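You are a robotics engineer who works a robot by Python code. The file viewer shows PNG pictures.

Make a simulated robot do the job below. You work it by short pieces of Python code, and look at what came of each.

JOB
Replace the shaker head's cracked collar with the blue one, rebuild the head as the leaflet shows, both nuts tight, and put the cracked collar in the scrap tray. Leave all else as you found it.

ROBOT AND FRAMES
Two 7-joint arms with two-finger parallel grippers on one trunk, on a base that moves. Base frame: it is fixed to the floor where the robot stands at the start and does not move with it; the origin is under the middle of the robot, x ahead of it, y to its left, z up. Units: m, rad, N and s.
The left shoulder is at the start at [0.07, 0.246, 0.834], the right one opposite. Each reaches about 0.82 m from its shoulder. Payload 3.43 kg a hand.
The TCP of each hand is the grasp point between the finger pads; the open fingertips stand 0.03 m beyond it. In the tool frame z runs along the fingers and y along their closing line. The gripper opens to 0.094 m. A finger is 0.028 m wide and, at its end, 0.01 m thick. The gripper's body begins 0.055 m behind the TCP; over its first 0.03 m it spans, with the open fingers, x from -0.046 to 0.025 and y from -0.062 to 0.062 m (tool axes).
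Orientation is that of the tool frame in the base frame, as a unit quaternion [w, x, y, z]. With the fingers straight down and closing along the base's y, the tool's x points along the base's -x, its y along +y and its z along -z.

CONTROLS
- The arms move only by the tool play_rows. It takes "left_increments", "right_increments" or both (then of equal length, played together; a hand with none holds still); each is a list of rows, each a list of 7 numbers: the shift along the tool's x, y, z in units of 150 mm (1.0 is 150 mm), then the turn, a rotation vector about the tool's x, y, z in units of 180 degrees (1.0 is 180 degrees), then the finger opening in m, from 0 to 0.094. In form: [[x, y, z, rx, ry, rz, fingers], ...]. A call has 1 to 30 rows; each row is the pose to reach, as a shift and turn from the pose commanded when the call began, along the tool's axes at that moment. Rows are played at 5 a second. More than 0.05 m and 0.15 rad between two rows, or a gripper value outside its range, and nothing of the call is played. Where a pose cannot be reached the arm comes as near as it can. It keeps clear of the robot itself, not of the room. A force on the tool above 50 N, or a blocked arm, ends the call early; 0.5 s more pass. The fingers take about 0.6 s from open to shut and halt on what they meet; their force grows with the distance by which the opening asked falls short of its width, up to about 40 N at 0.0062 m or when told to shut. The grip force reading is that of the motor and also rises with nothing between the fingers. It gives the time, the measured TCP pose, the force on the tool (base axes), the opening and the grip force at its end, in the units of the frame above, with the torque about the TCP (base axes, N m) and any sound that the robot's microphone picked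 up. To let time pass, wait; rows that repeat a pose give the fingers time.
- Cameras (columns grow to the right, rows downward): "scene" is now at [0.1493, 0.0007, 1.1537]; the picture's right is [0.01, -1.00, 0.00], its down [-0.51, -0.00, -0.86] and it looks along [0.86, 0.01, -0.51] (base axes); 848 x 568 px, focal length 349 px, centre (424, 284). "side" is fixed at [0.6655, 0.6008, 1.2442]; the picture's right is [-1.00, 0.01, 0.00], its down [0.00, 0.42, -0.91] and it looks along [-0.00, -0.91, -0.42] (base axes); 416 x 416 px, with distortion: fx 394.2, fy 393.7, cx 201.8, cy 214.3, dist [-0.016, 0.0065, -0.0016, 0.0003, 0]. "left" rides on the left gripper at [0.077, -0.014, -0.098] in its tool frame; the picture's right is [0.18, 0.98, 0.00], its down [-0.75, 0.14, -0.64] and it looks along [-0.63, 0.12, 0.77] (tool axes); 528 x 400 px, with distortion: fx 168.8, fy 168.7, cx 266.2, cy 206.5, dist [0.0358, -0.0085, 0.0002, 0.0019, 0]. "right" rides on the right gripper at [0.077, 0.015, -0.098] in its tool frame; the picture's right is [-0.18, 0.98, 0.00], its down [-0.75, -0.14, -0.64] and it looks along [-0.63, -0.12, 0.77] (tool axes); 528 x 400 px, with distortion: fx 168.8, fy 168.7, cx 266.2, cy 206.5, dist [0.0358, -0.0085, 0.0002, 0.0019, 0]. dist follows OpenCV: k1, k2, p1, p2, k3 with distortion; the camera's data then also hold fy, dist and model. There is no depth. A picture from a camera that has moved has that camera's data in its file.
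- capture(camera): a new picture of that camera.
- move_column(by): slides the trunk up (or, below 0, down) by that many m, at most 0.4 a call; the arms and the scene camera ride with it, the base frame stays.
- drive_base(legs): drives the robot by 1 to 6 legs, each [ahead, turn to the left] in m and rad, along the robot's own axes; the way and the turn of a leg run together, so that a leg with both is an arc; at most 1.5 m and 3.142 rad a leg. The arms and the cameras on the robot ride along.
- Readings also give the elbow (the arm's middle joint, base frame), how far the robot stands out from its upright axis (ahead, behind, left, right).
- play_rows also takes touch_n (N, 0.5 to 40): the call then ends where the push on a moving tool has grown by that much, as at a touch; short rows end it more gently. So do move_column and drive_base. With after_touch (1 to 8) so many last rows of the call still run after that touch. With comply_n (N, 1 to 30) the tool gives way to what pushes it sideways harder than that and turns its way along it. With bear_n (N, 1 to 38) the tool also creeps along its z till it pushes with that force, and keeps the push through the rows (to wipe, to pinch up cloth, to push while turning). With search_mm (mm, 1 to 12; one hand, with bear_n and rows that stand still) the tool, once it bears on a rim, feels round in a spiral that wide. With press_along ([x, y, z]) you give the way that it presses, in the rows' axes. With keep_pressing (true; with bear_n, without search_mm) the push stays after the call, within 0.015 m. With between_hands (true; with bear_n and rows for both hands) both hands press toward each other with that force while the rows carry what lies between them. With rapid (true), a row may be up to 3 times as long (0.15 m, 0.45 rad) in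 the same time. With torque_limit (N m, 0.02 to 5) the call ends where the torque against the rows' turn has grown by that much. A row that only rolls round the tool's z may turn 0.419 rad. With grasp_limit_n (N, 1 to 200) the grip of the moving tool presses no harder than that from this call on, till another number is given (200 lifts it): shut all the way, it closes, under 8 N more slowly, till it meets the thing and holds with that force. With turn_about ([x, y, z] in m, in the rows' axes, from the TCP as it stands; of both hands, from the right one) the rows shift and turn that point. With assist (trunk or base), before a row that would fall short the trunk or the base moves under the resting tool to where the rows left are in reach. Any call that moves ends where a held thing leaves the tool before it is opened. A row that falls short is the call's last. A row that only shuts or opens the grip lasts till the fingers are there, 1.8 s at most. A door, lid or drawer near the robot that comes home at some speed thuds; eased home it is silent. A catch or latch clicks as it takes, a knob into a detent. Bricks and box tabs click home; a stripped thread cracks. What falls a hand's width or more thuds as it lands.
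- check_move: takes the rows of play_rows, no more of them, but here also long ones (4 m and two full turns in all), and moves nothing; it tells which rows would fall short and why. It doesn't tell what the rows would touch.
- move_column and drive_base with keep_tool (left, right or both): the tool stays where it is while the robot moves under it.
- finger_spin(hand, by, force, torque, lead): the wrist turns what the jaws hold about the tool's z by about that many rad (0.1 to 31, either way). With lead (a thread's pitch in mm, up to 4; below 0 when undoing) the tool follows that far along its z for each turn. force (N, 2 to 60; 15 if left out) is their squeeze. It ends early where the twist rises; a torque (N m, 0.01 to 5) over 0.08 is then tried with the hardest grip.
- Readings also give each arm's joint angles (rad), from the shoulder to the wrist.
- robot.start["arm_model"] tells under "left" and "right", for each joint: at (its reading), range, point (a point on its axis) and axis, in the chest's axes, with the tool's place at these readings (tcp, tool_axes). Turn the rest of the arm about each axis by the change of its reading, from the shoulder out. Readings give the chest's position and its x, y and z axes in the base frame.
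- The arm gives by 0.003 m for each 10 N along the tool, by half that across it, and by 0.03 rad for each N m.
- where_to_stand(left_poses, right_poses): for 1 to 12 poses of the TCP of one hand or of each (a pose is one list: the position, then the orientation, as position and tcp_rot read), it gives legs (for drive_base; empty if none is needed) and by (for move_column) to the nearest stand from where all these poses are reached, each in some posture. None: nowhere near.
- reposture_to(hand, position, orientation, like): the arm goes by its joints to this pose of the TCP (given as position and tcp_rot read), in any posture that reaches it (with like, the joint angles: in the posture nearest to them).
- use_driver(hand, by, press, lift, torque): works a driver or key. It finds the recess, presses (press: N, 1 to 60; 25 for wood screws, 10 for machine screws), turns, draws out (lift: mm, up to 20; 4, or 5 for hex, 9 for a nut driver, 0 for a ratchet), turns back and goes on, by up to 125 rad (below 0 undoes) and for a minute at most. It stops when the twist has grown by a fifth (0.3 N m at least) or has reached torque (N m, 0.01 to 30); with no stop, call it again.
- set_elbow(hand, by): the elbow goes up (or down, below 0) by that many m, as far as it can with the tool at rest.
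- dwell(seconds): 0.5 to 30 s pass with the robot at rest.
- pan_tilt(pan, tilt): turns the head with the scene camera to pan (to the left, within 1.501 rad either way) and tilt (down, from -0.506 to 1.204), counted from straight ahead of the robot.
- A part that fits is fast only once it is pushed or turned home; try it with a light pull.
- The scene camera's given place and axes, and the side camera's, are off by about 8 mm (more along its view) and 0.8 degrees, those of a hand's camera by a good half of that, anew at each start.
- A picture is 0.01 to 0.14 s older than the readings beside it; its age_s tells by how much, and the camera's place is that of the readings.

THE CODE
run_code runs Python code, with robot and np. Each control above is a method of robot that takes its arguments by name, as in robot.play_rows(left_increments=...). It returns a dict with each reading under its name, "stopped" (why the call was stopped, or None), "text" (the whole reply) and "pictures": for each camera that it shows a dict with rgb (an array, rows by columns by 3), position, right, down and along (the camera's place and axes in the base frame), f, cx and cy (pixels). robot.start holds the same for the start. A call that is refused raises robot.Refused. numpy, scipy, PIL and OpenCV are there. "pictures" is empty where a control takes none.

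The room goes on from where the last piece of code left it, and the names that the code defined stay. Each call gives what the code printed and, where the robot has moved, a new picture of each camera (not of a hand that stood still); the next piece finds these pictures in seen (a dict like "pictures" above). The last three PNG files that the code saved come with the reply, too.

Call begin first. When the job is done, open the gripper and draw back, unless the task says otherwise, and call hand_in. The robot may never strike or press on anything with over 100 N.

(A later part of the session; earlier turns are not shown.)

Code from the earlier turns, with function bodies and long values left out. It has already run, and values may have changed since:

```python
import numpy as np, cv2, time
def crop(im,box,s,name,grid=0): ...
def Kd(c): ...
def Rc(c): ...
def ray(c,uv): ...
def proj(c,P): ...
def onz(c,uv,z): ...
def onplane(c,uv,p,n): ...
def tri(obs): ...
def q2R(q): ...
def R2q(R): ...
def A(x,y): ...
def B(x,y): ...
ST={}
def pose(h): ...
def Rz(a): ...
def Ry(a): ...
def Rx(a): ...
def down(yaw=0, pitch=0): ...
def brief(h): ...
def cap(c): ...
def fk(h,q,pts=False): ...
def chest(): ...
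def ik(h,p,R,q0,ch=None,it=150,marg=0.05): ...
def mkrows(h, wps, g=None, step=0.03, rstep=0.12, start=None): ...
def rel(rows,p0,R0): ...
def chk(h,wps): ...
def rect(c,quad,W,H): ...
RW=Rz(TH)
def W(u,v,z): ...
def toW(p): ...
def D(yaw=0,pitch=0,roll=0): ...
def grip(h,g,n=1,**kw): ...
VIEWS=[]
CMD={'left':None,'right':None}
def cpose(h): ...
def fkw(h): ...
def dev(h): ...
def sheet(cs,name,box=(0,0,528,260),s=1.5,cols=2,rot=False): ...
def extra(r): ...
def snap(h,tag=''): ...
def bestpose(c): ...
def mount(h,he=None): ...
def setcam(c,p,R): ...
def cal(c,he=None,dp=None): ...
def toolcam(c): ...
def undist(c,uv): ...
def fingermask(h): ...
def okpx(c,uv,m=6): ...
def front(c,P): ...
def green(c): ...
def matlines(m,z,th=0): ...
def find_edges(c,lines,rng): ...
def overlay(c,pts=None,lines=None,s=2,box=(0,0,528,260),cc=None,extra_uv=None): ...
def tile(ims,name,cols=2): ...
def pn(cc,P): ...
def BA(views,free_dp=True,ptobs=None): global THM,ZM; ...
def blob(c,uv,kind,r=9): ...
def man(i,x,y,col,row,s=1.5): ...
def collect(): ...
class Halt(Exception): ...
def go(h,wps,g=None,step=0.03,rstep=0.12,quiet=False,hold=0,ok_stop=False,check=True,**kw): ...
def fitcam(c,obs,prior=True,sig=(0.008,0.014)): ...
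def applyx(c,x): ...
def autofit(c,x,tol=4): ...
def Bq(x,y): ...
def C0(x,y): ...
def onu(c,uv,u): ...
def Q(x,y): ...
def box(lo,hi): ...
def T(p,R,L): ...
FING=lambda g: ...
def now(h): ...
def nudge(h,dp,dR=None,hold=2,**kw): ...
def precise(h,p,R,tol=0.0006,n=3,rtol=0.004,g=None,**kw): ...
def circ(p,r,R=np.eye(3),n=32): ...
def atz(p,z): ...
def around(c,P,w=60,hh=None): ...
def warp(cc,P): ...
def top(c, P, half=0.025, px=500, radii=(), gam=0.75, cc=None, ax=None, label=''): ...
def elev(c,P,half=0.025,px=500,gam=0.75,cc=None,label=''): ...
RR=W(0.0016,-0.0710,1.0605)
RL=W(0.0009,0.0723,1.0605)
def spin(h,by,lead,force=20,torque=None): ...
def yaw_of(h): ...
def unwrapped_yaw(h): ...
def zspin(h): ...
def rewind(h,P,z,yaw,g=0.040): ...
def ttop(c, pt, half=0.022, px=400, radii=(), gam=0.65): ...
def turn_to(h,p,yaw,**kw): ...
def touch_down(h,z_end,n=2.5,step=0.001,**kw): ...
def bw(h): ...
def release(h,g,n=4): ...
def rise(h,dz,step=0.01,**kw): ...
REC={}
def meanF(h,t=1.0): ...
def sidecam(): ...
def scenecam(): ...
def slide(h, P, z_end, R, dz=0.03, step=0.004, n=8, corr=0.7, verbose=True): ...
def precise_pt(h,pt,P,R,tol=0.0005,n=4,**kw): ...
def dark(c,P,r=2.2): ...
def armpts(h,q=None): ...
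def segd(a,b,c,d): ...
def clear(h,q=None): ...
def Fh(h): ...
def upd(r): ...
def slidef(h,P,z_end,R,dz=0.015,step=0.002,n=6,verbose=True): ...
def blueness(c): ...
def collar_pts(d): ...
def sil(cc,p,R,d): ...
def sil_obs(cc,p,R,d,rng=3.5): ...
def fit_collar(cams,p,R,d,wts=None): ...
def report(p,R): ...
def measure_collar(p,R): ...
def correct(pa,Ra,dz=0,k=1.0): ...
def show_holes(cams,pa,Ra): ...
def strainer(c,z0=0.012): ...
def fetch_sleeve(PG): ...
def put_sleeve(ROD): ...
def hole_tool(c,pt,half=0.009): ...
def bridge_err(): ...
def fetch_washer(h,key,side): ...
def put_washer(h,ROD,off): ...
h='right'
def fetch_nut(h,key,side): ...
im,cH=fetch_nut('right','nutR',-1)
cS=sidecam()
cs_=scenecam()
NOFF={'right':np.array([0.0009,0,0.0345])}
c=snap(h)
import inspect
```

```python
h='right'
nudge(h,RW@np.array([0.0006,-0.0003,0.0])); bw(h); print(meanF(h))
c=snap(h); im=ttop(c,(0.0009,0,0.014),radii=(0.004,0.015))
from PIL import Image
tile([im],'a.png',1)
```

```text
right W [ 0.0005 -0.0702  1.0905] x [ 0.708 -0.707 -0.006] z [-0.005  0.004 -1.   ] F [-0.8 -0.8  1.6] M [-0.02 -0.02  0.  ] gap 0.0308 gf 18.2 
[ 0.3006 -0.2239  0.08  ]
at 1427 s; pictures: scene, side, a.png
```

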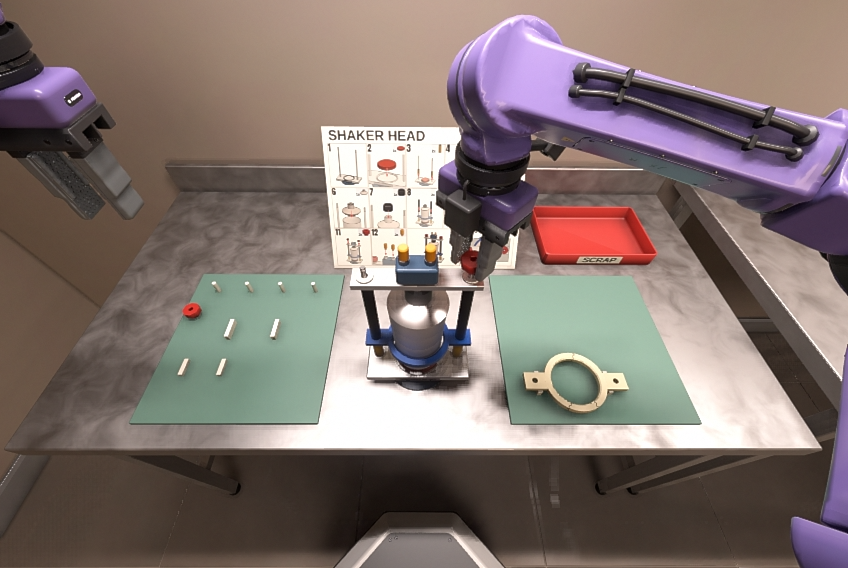

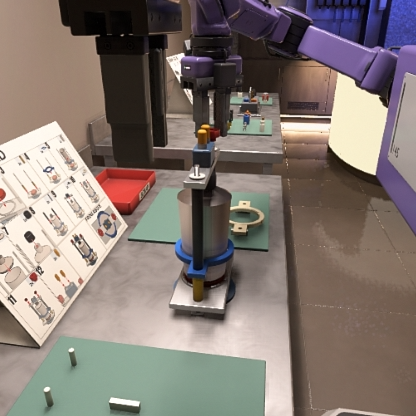

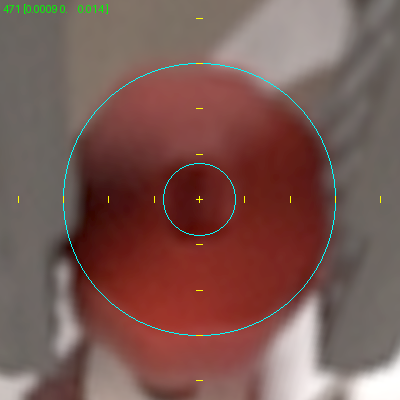

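```python
r=touch_down(h,1.077,n=4,step=0.001); print(r['stopped']); print(meanF(h))
```

```text
>> stopped in row 14 (right hand): the force on the tool changed by as much as was asked; the commanded pose now lies on the row's line, as far along as the tool got
right W [ 0.001  -0.0711  1.0799] x [ 0.707 -0.707 -0.004] z [-0.001  0.004 -1.   ] F [2.  0.8 0.4] M [-0.01 -0.04 -0.03] gap 0.0308 gf 18.9 | STOP
stopped in row 14 (right hand): the force on the tool changed by as much as was asked; the commanded pose now lies on the row's line, as far along as the tool got
[ 2.4162 -0.4514  1.14  ]
at 1432 s; pictures: scene, right, side
```

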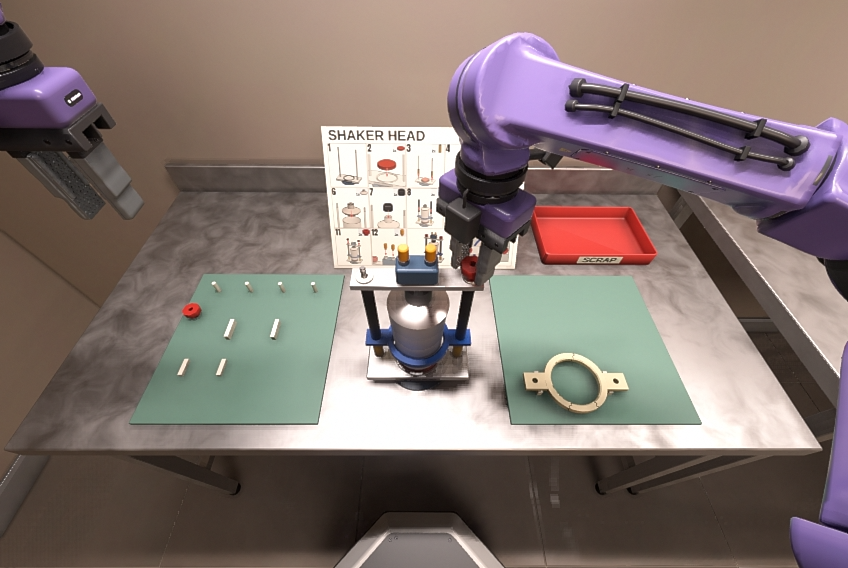

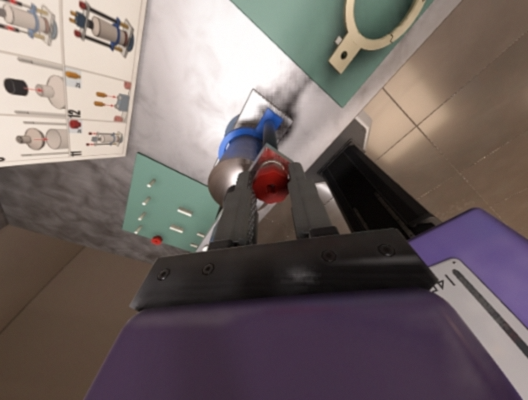

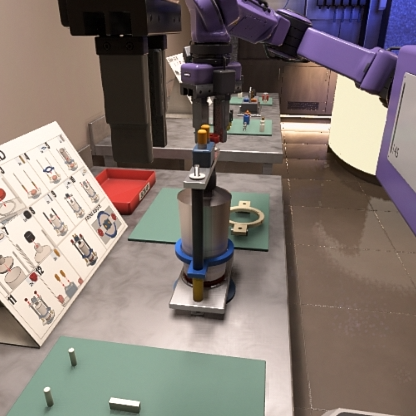

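```python
nudge(h,RW@np.array([0.0007,-0.0001,0.0])); bw(h); print(meanF(h))
r=touch_down(h,1.076,n=4,step=0.0005); print(r['stopped']); print(meanF(h))
```

```text
right W [ 0.0009 -0.0711  1.0798] x [ 0.707 -0.707 -0.004] z [-0.002  0.004 -1.   ] F [ 2.4 -0.1  1. ] M [-0.02 -0.03 -0.02] gap 0.0308 gf 17.8 
[ 2.5135 -0.1211  0.87  ]
   >> stopped in row 5 (right hand): the force on the tool changed by as much as was asked; the commanded pose now lies on the row's line, as far along as the tool got
right W [ 0.0009 -0.0709  1.0801] x [ 0.707 -0.707 -0.004] z [-0.002  0.004 -1.   ] F [ 0.5 -0.1  0.3] M [-0.   -0.06  0.01] gap 0.0308 gf 18.4 | STOP
stopped in row 5 (right hand): the force on the tool changed by as much as was asked; the commanded pose now lies on the row's line, as far along as the tool got
[ 1.1881 -0.4419  0.65  ]
at 1436 s; pictures: scene, side
```

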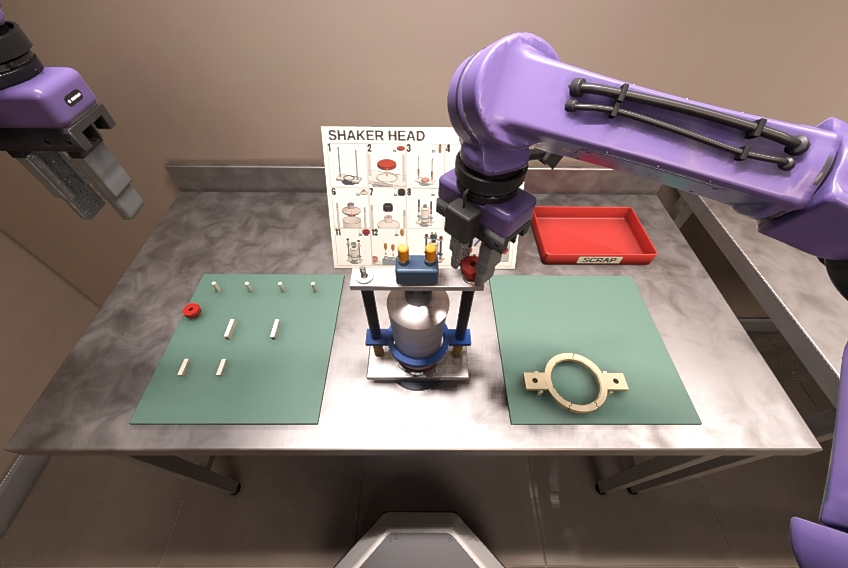

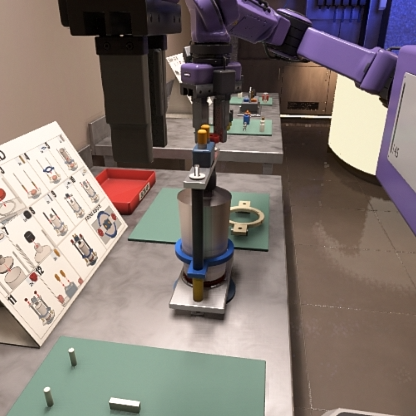

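```python
rows=[[0,0,0,0,0,0.0,0.0]]*2+[[0,0,0,0,0,(0.12*i)/np.pi,0.0] for i in range(1,21)]
r=upd(robot.play_rows(right_increments=rows,bear_n=4,turn_about=[0.0006,0,0.025],torque_limit=0.5)); CMD[h]=None
print(r['text']); bw(h); print(meanF(h))
```

```text
time: 1440.6
left_position: [0.7092, 0.3044, 1.1784]
left_tcp_rot: [-0.001, 0.079, 0.997, 0.0]
left_ft_force: [0.8, 0.3, 0.2]
left_moment: [-0.03, 0.01, 0.0]
left_finger_gap: 0.032
left_grasp_force: 0.1
left_joint angles: [2.766, 1.026, 0.789, 1.745, -0.19, -2.248, 1.365]
left_elbow: [0.4487, 0.4988, 1.2794]
right_position: [0.648, -0.0908, 1.0794]
right_tcp_rot: [0.001, 0.103, 0.995, 0.0]
right_ft_force: [1.6, -0.6, 4.2]
right_moment: [-0.03, 0.0, 0.06]
right_finger_gap: 0.0307
right_grasp_force: 18.4
right_joint angles: [2.534, 0.347, 0.887, 1.791, -0.276, -1.491, 1.443]
right_elbow: [0.4092, -0.3134, 1.351]
right joints allow a turn about the tool's z of: [2.269, -5.585]
trunk travel left (down, up): [-0.712, 0.128]
robot x, y, heading: [0.2214, 0.0519, -0.163]
stands out: [0.5, 0.272, 0.561, 0.395]
chest position: [0.2198, 0.0472, 1.1322]
chest axes: [[0.9859, -0.1672, -0.0002], [0.1672, 0.9859, -0.0002], [0.0002, 0.0002, 1.0]]
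head pan, tilt: [0.0, 0.902]
right W [ 0.0024 -0.0719  1.0792] x [-0.999  0.042 -0.001] z [ 0.001  0.    -1.   ] F [ 1.7 -0.3  4.2] M [-0.03 -0.    0.06] gap 0.0307 gf 18.4 
[ 2.3047 -0.2064  3.54  ]
at 1442 s; pictures: scene, right, side
```

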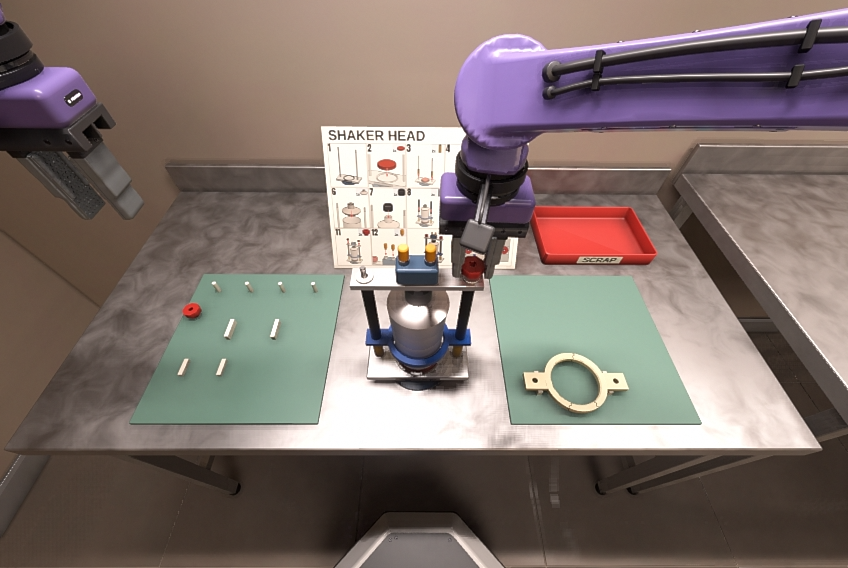

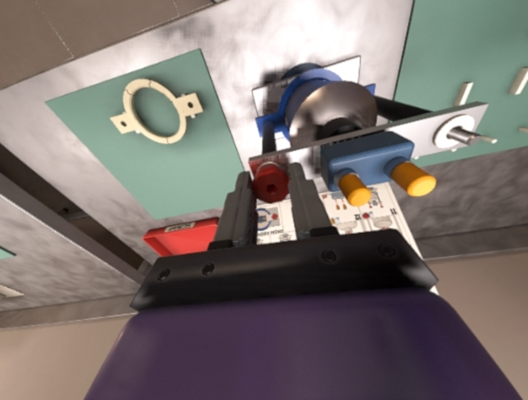

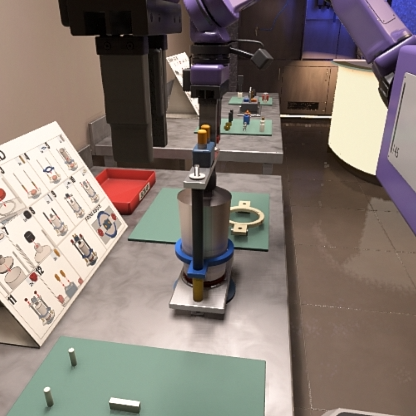

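```python
release(h,0.040)
c=rewind(h,RR,1.0790,100); bw(h)
c=snap(h); im=ttop(c,(0.0,0,0.0135),radii=(0.004,0.015)); tile([im],'a.png',1)
print(ST['right_joint angles'])
```

```text
right W [ 0.0028 -0.0715  1.0793] x [-0.999  0.047 -0.002] z [ 0.002  0.004 -1.   ] F [-0.6 -0.4  0.1] M [-0.01  0.04 -0.01] gap 0.0404 gf 0.0 
right at [ 0.0019 -0.071   1.0786] err mm [ 0.3  0.  -0.4] mrad [-0.8  3.1  3.5] F [1.  0.1 0. ]
right W [ 0.0016 -0.0713  1.0784] x [ 0.177 -0.984  0.   ] z [-0.003 -0.001 -1.   ] F [1.  0.1 0. ] M [-0.02  0.01 -0.03] gap 0.0404 gf 0.1 
[2.169, 0.517, 1.299, 1.789, -0.482, -1.829, 0.007]
at 1448 s; pictures: scene, right, side, a.png
```

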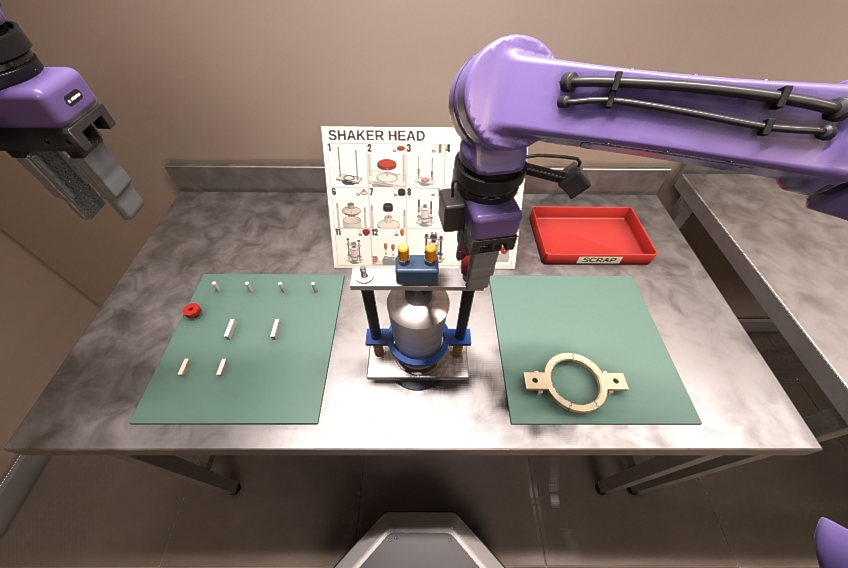

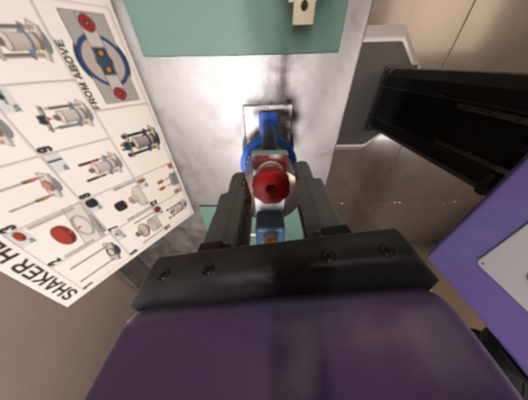

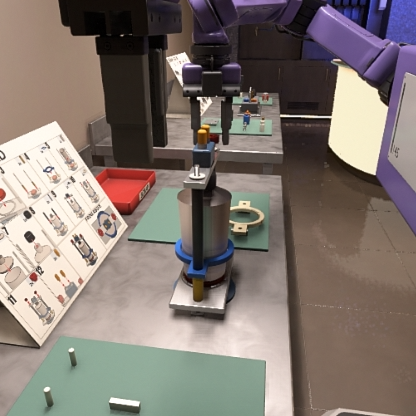

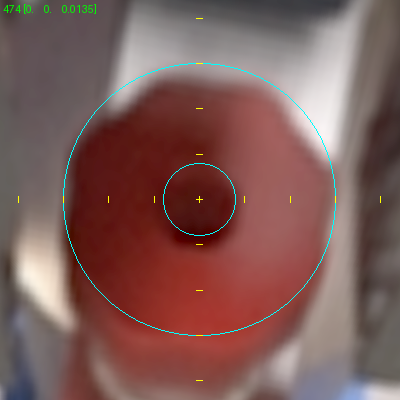

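```python
on={'right':2.4,'left':0}
r=spin(h,12.0,1.25,force=20); print(r['text'][:600])
```

```text
>> fingers rolled: 12.008 | strokes: 5
right W [ 0.0027 -0.0707  1.0756] x [-0.685  0.728  0.002] z [-0.01  -0.006 -1.   ] F [0.1 0.5 0.2] M [ 0.01 -0.01  0.  ] gap 0.0479 gf 0.0 
   q [2.831, -0.03, 0.503, 1.785, 0.216, -1.278, 1.724] t 1488.8
time: 1488.8
left_position: [0.7086, 0.3055, 1.1801]
left_tcp_rot: [-0.001, 0.079, 0.997, -0.001]
left_ft_force: [0.4, 0.3, 0.9]
left_mean force: [0.06, 0.06, -0.06]
left_moment: [0.02, 0.0, 0.01]
left_finger_gap: 0.032
left_grasp_force: 0.0
left_joint angles: [2.766, 1.026, 0.789, 1.745, -0.192, -2.248, 1.365]
left_elbow: [0.4486, 0.4966, 1.2821]
right_position: [0.6485, -0.0903, 1.0754]
right_tcp_rot: [-0.004, 0.471, 0.882, -0.004]
right_ft_force: [0.2, 0.5, 0.2]
right_mean force: [-0.36, 0.03, -0.26]
right_moment: [0.01, -0.01, 0.0]
right_finger_gap: 0.0479
right_grasp_force: 0.0
right_join
at 1489 s; pictures: scene, right, side
```

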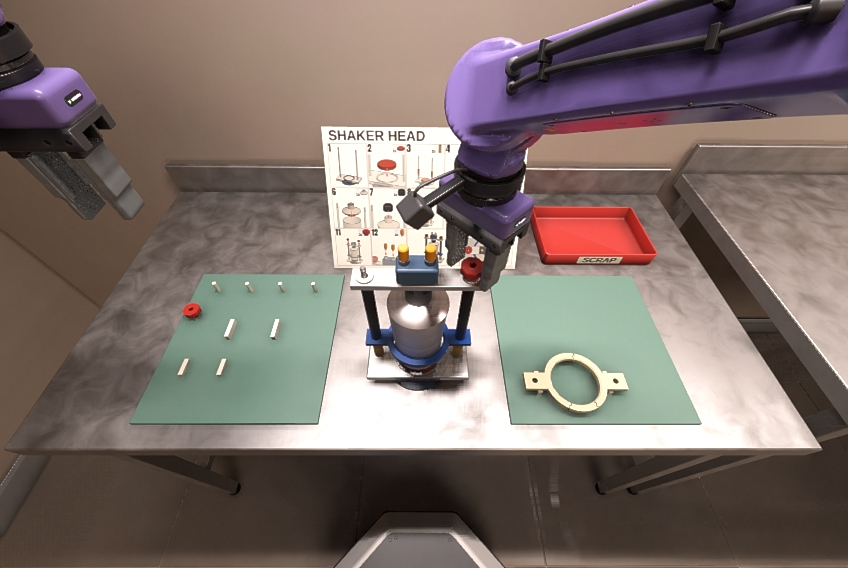

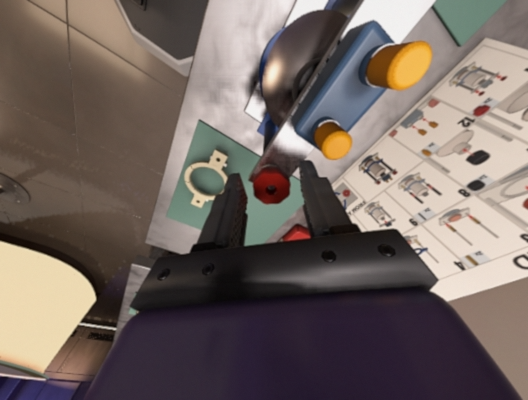

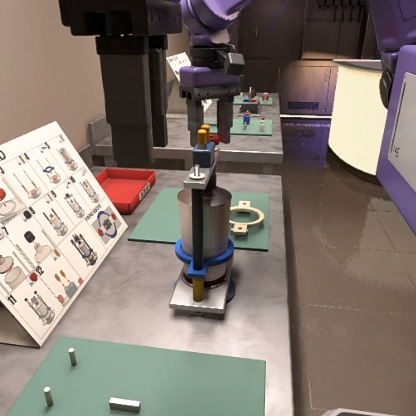

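```python
on[h]+=12.0
c=rewind(h,RR,1.0765,100); bw(h)
c=snap(h); im=ttop(c,(0.0,0,0.0135),radii=(0.004,0.015))
s=snap('side'); sc=snap('scene')
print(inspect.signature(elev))
ims=[im, elev(c,atz(RR,1.05),0.03,400), elev(s,atz(RR,1.05),0.03,400,cc=sidecam()) if False else im]
tile(ims[:2],'a.png',2)
```

```text
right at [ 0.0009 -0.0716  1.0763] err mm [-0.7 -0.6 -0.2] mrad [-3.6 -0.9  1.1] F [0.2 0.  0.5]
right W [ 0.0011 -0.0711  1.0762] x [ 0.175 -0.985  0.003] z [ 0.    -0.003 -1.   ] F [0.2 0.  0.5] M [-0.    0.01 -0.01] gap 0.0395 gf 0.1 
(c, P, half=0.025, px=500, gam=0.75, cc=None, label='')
at 1497 s; pictures: scene, right, side, a.png
```

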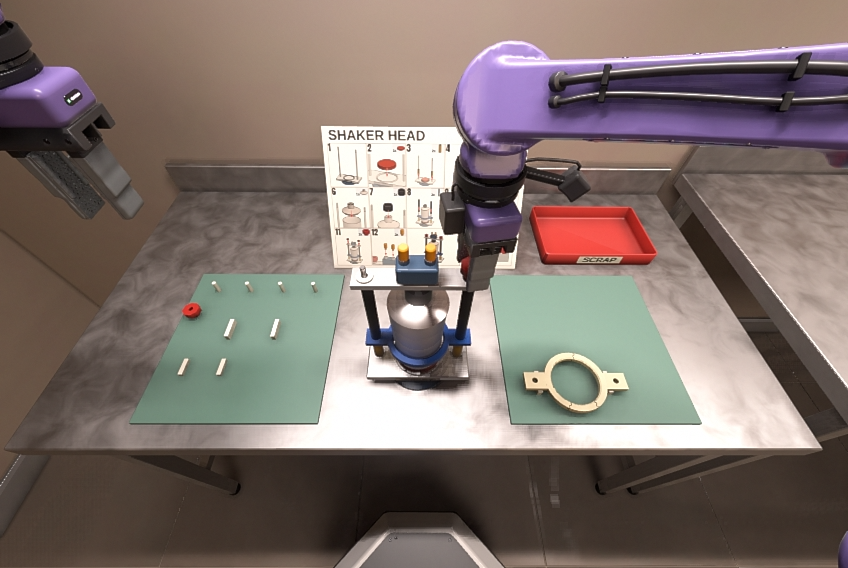

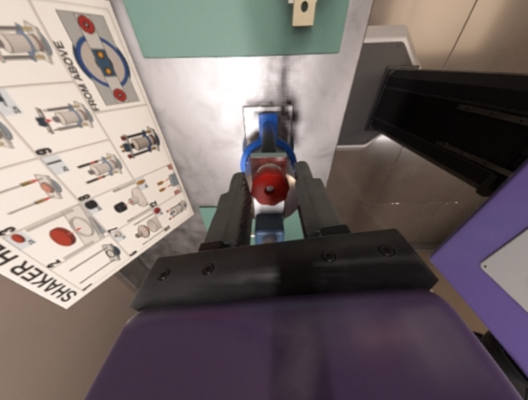

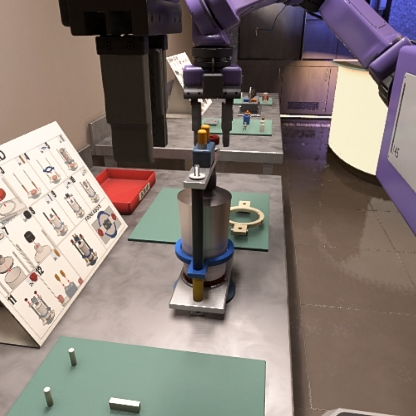

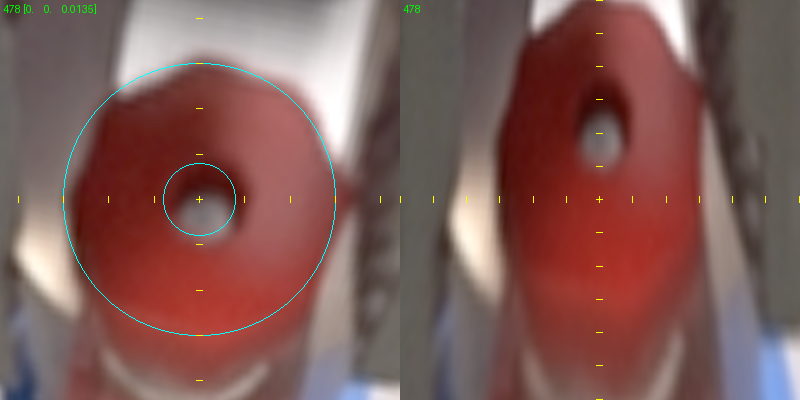

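```python
r=spin(h,12.0,1.25,force=20); print(r['text'][-300:])
```

```text
>> fingers rolled: 11.99 | strokes: 8 | stopped: it turns too hard, or the strokes slip, at about 0.33 N m
right W [ 0.0025 -0.0707  1.0723] x [ 0.68  -0.734 -0.011] z [-0.006  0.009 -1.   ] F [ 0.8 -1.   0.2] M [ 0.03 -0.01 -0.02] gap 0.048 gf 0.1 | STOP
   q [2.461, 0.393, 0.955, 1.796, -0.337, -1.529, -0.853] t 1559.0
3]
stands out: [0.509, 0.272, 0.561, 0.407]
chest position: [0.2213, 0.0488, 1.1312]
chest axes: [[0.9859, -0.1672, 0.0], [0.1672, 0.9859, -0.0003], [0.0001, 0.0003, 1.0]]
head pan, tilt: [0.0, 0.902]
fingers rolled: 11.99
strokes: 8
stopped: it turns too hard, or the strokes slip, at about 0.33 N m
at 1559 s; pictures: scene, right, side
```

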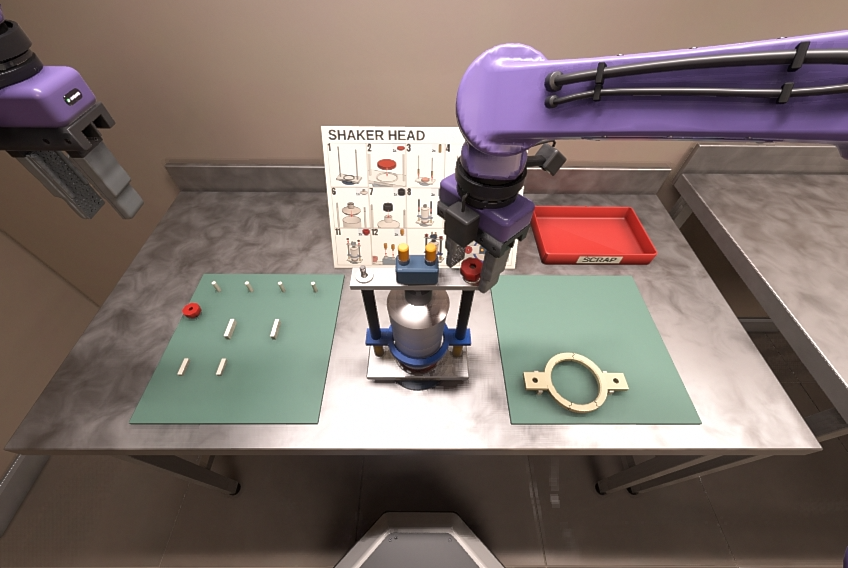

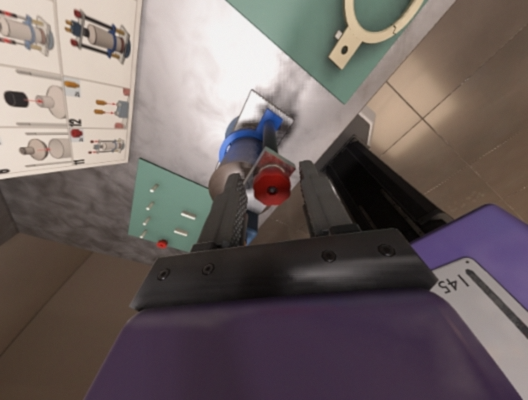

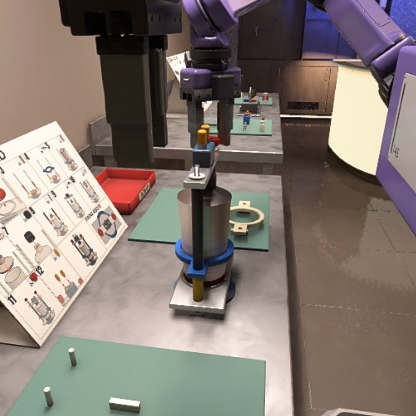

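```python
on[h]+=12
p,R=cpose(h)
go(h,(atz(p,1.17),R),step=0.01,quiet=True,hold=1)
turn_to(h,W(-0.0,-0.12,1.17),20)
go(h,(W(-0.03,-0.32,1.18),D(0)),quiet=True,hold=2); bw(h)
s=snap('side'); sc=snap('scene')
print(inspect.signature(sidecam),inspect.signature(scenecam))
```

```text
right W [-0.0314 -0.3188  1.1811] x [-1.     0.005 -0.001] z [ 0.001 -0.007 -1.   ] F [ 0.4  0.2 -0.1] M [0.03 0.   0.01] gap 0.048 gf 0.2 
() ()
at 1567 s; pictures: scene, right, side
```

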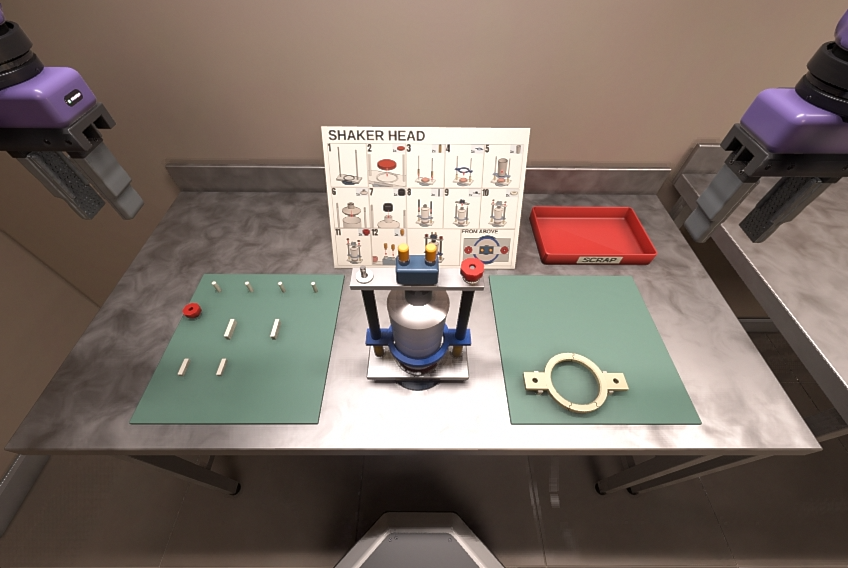

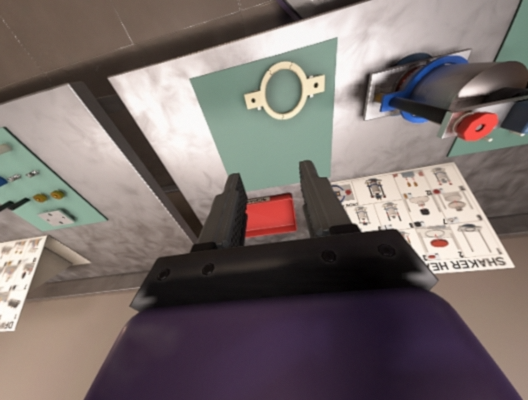

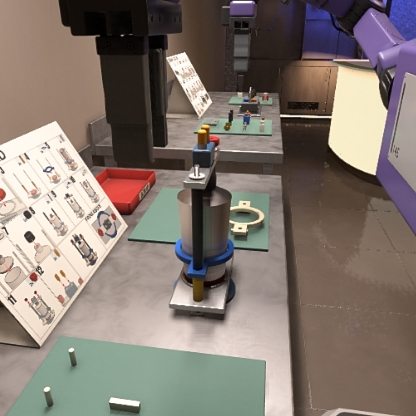

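```python
h='left'
go(h,(W(0,0.30,1.16),D(0)),quiet=True,hold=1)
im,c=fetch_nut('left','nutL',1); bw(h)
im2=ttop(c,(0,0,0.0135),radii=(0.004,0.015))
tile([im,im2],'a.png',2)
```

```text
left at [0.0993 0.4642 0.823 ] err mm [-0.5 -0.1 -0.5] mrad [-0.5  1.8  2.6] F [ 0.5 -0.4 -0.5]
left W [0.0993 0.4643 0.8228] x [-1.     0.002  0.002] z [-0.002  0.001 -1.   ] F [-1.2 -0.4  0. ] M [0.02 0.01 0.  ] gap 0.0304 gf 18.5 
[0.0992 0.4647 0.8229]
left W [-0.0008  0.2512  1.148 ] x [-1.     0.003  0.002] z [-0.002  0.001 -1.   ] F [-0.2 -0.3 -0.5] M [-0.05  0.    0.01] gap 0.0304 gf 18.9
at 1584 s; pictures: scene, left, side, a.png
```

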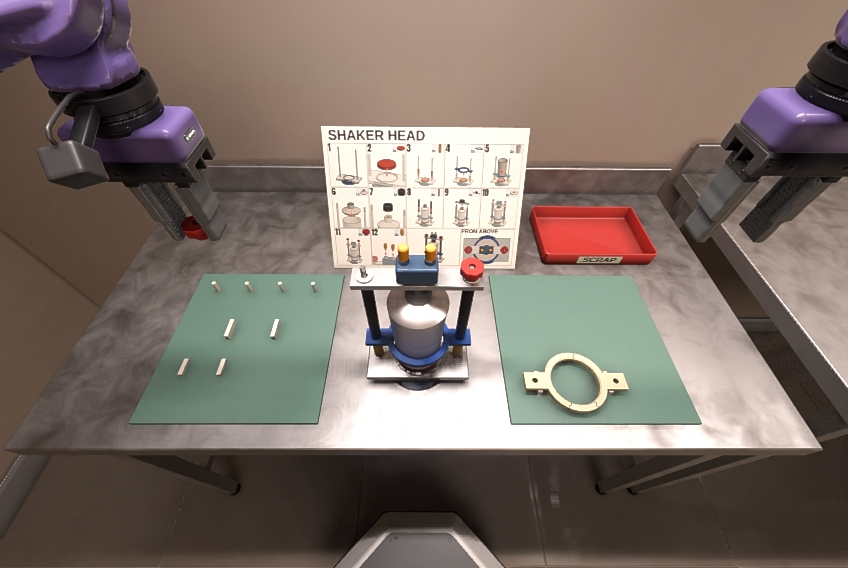

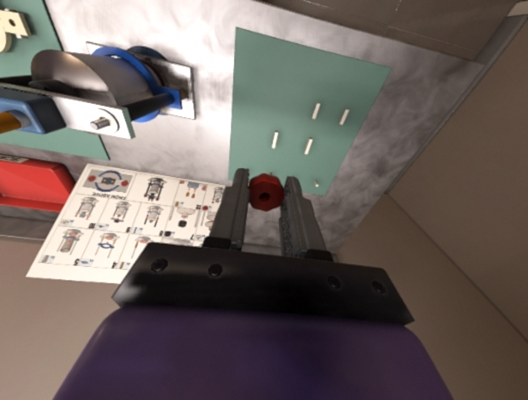

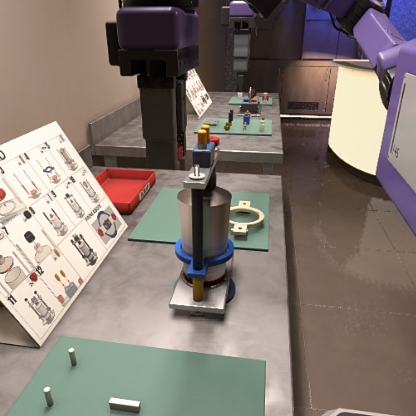

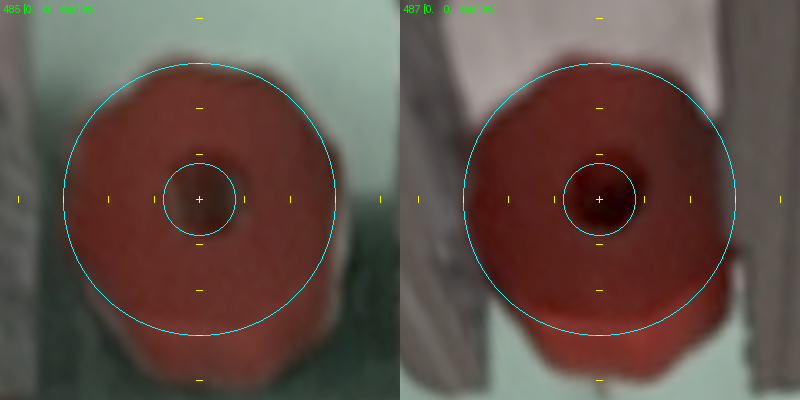

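```python
NOFF['left']=np.array([-0.0004,0,0.033])
go(h,(atz(RL,1.15),D(0)),quiet=True,hold=1,step=0.02)
go(h,(atz(RL,1.11),D(0)),quiet=True,hold=1,step=0.01)
c=precise_pt(h,NOFF['left'],atz(RL,1.0625),D(0)); bw(h)
c=snap(h); s=snap('side'); sc=snap('scene')
ims=[top(c,atz(RL,1.0575),0.025,400,(0.003,)), elev(sc,atz(RL,1.06),0.025,400,cc=scenecam()), elev(s,atz(RL,1.06),0.025,400,cc=sidecam())]
tile(ims,'a.png',3)
```

```text
left pt at [0.0009 0.0725 1.0615] err mm [ 0.   0.2 -1. ] mrad [ 0.7  1.6 -1.9] F [ 0.1  0.6 -1.2]
left W [0.001  0.0725 1.0951] x [-1.     0.002  0.001] z [-0.001  0.001 -1.   ] F [ 0.1  0.6 -1.2] M [-0.   -0.03  0.02] gap 0.0304 gf 18.6
at 1590 s; pictures: scene, left, side, a.png
```

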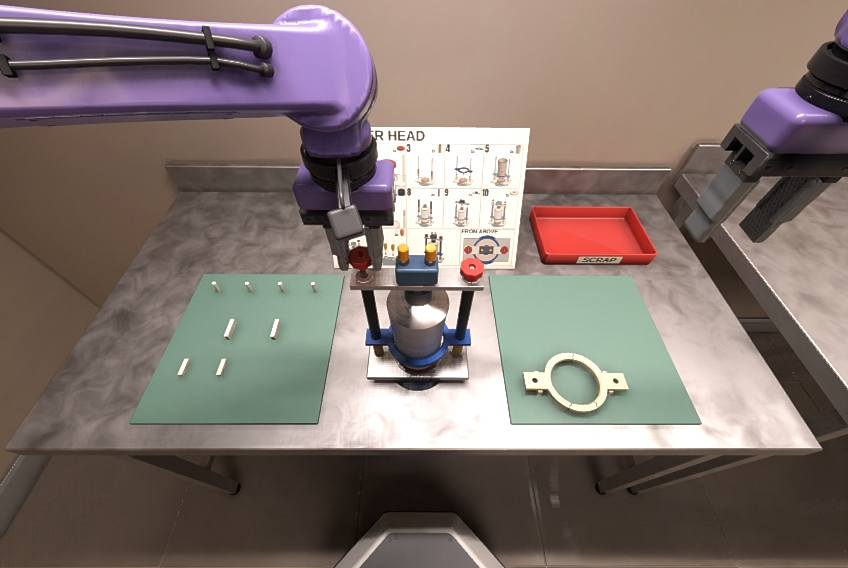

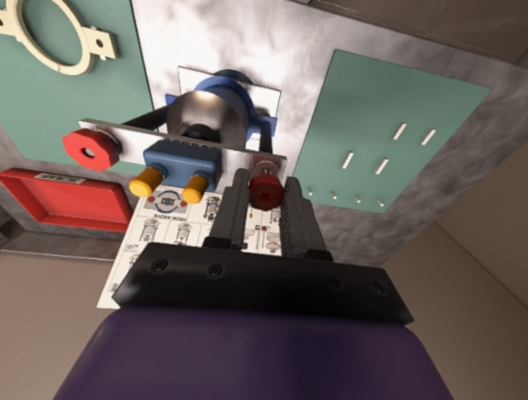

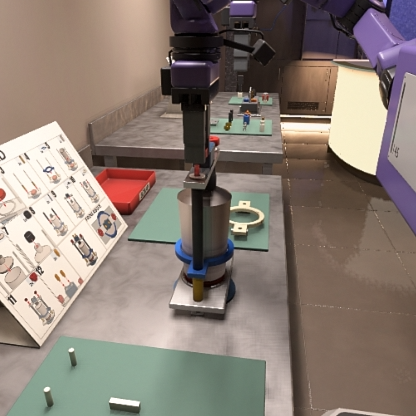

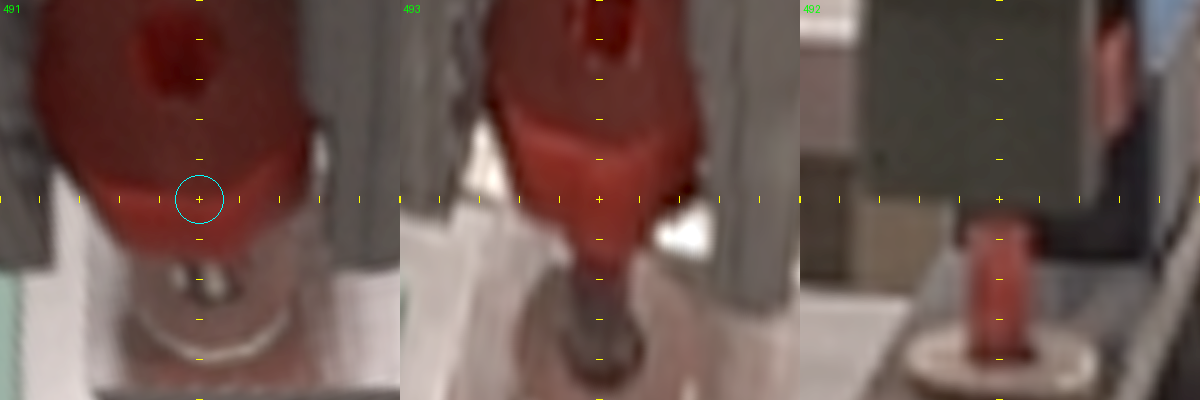

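```python
r=touch_down(h,1.076,n=3.5,step=0.001); print(r['stopped']); print(meanF(h))
```

```text
>> stopped in row 21 (left hand): the force on the tool changed by as much as was asked; the commanded pose now lies on the row's line, as far along as the tool got
left W [0.0001 0.073  1.0781] x [-1.     0.     0.001] z [-0.001  0.002 -1.   ] F [2.5 0.1 1.5] M [ 0.   -0.01  0.02] gap 0.0304 gf 18.5 | STOP
stopped in row 21 (left hand): the force on the tool changed by as much as was asked; the commanded pose now lies on the row's line, as far along as the tool got
[2.5714 0.2027 1.03  ]
at 1596 s; pictures: scene, left, side
```

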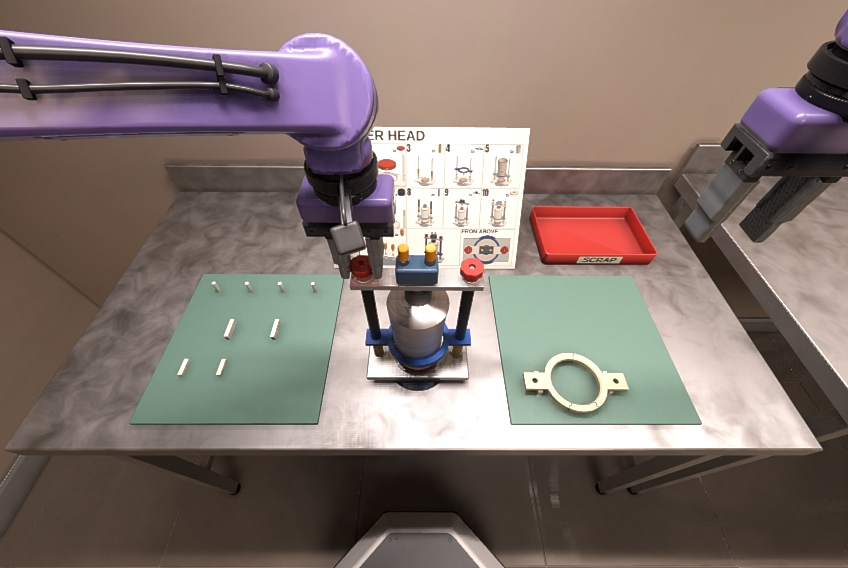

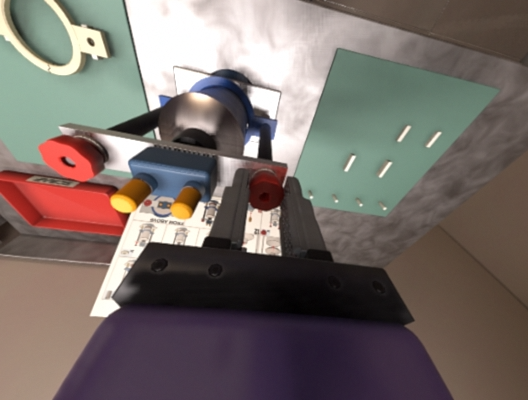

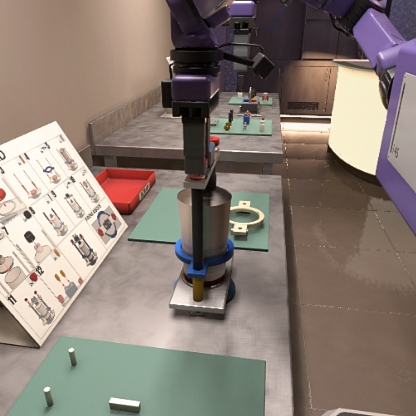

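```python
nudge(h,RW@np.array([0.0008,0.0,0.0])); bw(h); print(meanF(h))
rows=[[0,0,0,0,0,0.0,0.0]]*2+[[0,0,0,0,0,(0.12*i)/np.pi,0.0] for i in range(1,21)]
r=upd(robot.play_rows(left_increments=rows,bear_n=4,turn_about=[0.0002,0,0.025],torque_limit=0.5)); CMD[h]=None
print(r['stopped']); bw(h); print(meanF(h)); on[h]=2.4; print(ST['left_joint angles'])
```

```text
left W [0.0004 0.0731 1.0784] x [-1.     0.001  0.001] z [-0.001  0.002 -1.   ] F [0.2 1.2 1.2] M [-0.05 -0.06 -0.02] gap 0.0304 gf 19.1 
[0.0629 0.4159 0.06  ]
None
left W [0.0023 0.0736 1.0781] x [0.733 0.681 0.003] z [ 0.004  0.    -1.   ] F [4.3 0.2 2.3] M [0.02 0.03 0.02] gap 0.0304 gf 18.7 
[4.5114 1.7706 3.36  ]
[2.049, 0.59, 1.431, 1.824, -0.522, -1.953, -0.541]
at 1604 s; pictures: scene, left, side
```

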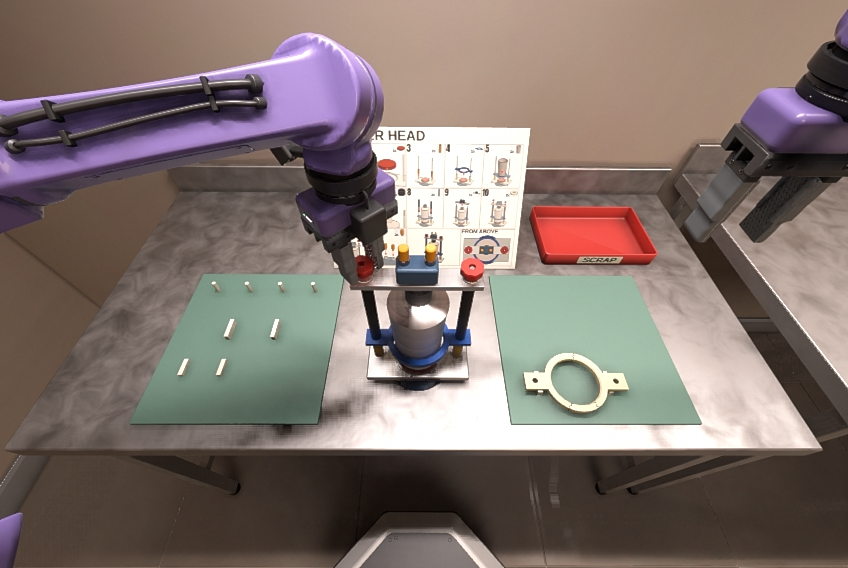

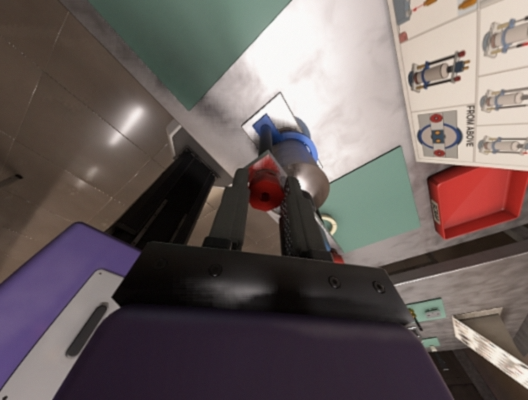

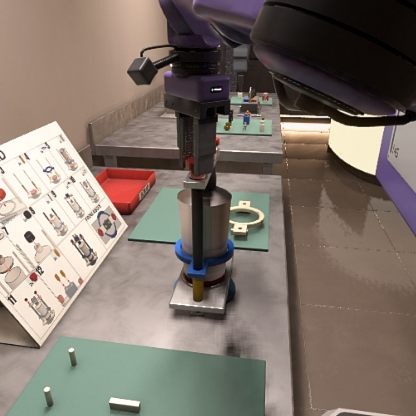

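```python
release(h,0.040)
RL2=RL+RW@np.array([0.0007,0.0006,0])
c=rewind(h,RL2,1.0785,-10); bw(h)
c=snap(h); im=ttop(c,(0.0,0,0.0135),radii=(0.004,0.015))
r=spin(h,12.0,1.25,force=20); print(r['text'][-120:]); on[h]+=12
c=rewind(h,RL2,1.0762,-10); bw(h)
c=snap(h); im2=ttop(c,(0.0,0,0.0135),radii=(0.004,0.015)); tile([im,im2],'a.png',2)
```

```text
left W [0.002  0.0734 1.0779] x [0.734 0.679 0.002] z [ 0.003 -0.    -1.   ] F [ 1.  -0.1  0. ] M [ 0.   -0.03 -0.03] gap 0.0402 gf 0.1 
left at [0.0009 0.0733 1.0785] err mm [-0.7  0.4  0. ] mrad [6.8 3.6 4.1] F [ 0.   0.6 -0.2]
left W [0.0008 0.0734 1.0787] x [-0.986  0.17   0.005] z [-0.004  0.005 -1.   ] F [ 0.   0.6 -0.2] M [-0.02  0.01  0.01] gap 0.0402 gf 0.0 
   >> fingers rolled: 12.008 | strokes: 5
left W [0.0007 0.0729 1.0764] x [ 0.922  0.388 -0.001] z [-0.002  0.003 -1.   ] F [ 0.1 -0.1 -0.2] M [ 0.02 -0.01  0.02] gap 0.0472 gf 0.1 
   q [2.351, 0.499, 1.086, 1.822, -0.426, -1.662, -1.147] t 1651.7
672, 0.0], [0.1672, 0.9859, 0.0002], [0.0, -0.0002, 1.0]]
head pan, tilt: [0.0, 0.902]
fingers rolled: 12.008
strokes: 5
left at [0.0025 0.0734 1.0752] err mm [ 0.9  0.5 -1. ] mrad [-0.8  1.  -0.5] F [-0.8 -0.3 -0.3]
left W [0.0024 0.0735 1.0755] x [-0.985  0.175  0.001] z [-0.001 -0.001 -1.   ] F [-0.8 -0.3 -0.3] M [-0.01 -0.01  0.01] gap 0.0401 gf 0.2
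at 1660 s; pictures: scene, left, side, a.png
```

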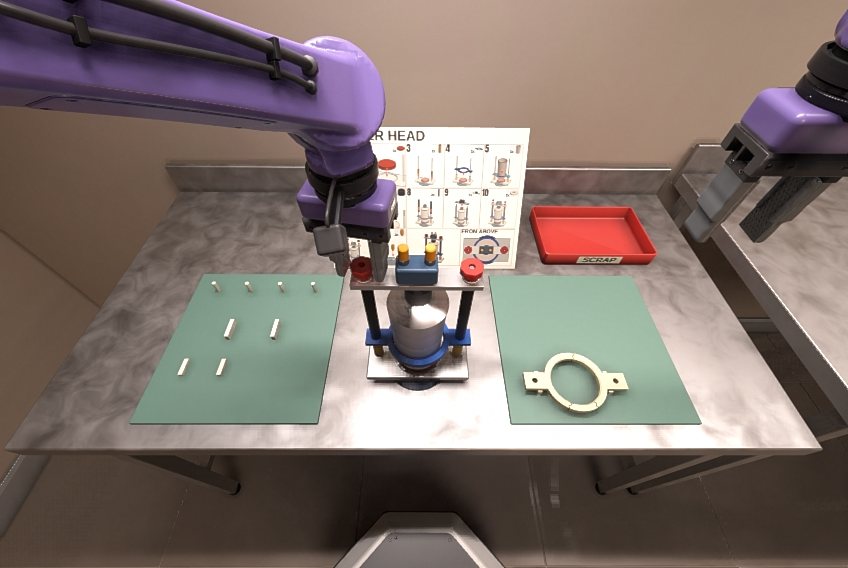

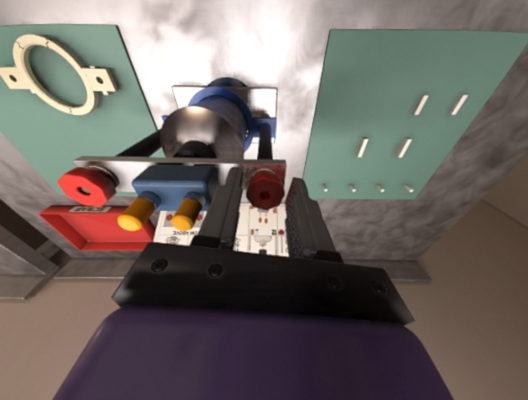

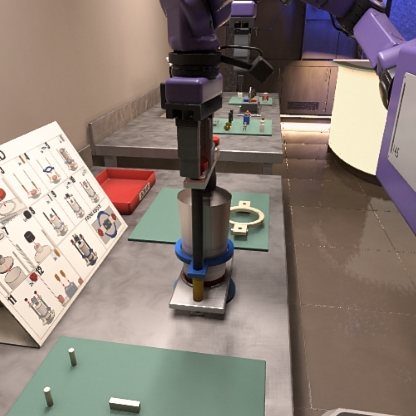

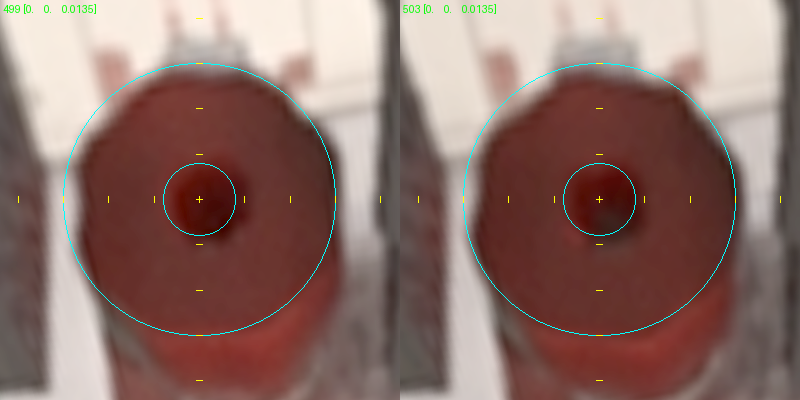

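```python
c=precise(h,atz(RL2,1.0765),D(-10),n=2)
r=spin(h,13.0,1.25,force=20); print(r['text'][-160:])
```

```text
left at [0.0023 0.0729 1.077 ] err mm [0.7 0.  0.5] mrad [-0.5  0.9 -2.1] F [ 0.5  0.7 -0.6]
   >> fingers rolled: 12.008 | strokes: 7 | stopped: it turns too hard, or the strokes slip, at about 0.34 N m
left W [0.0011 0.0734 1.0745] x [ 0.935  0.354 -0.011] z [-0.012  0.    -1.   ] F [-0.5 -0.5  0.5] M [0.02 0.01 0.  ] gap 0.0469 gf 0.0 | STOP
   q [2.307, 0.517, 1.129, 1.817, -0.436, -1.7, -1.152] t 1715.1
0001], [0.0001, -0.0001, 1.0]]
head pan, tilt: [0.0, 0.902]
fingers rolled: 12.008
strokes: 7
stopped: it turns too hard, or the strokes slip, at about 0.34 N m
at 1715 s; pictures: scene, left, side
```

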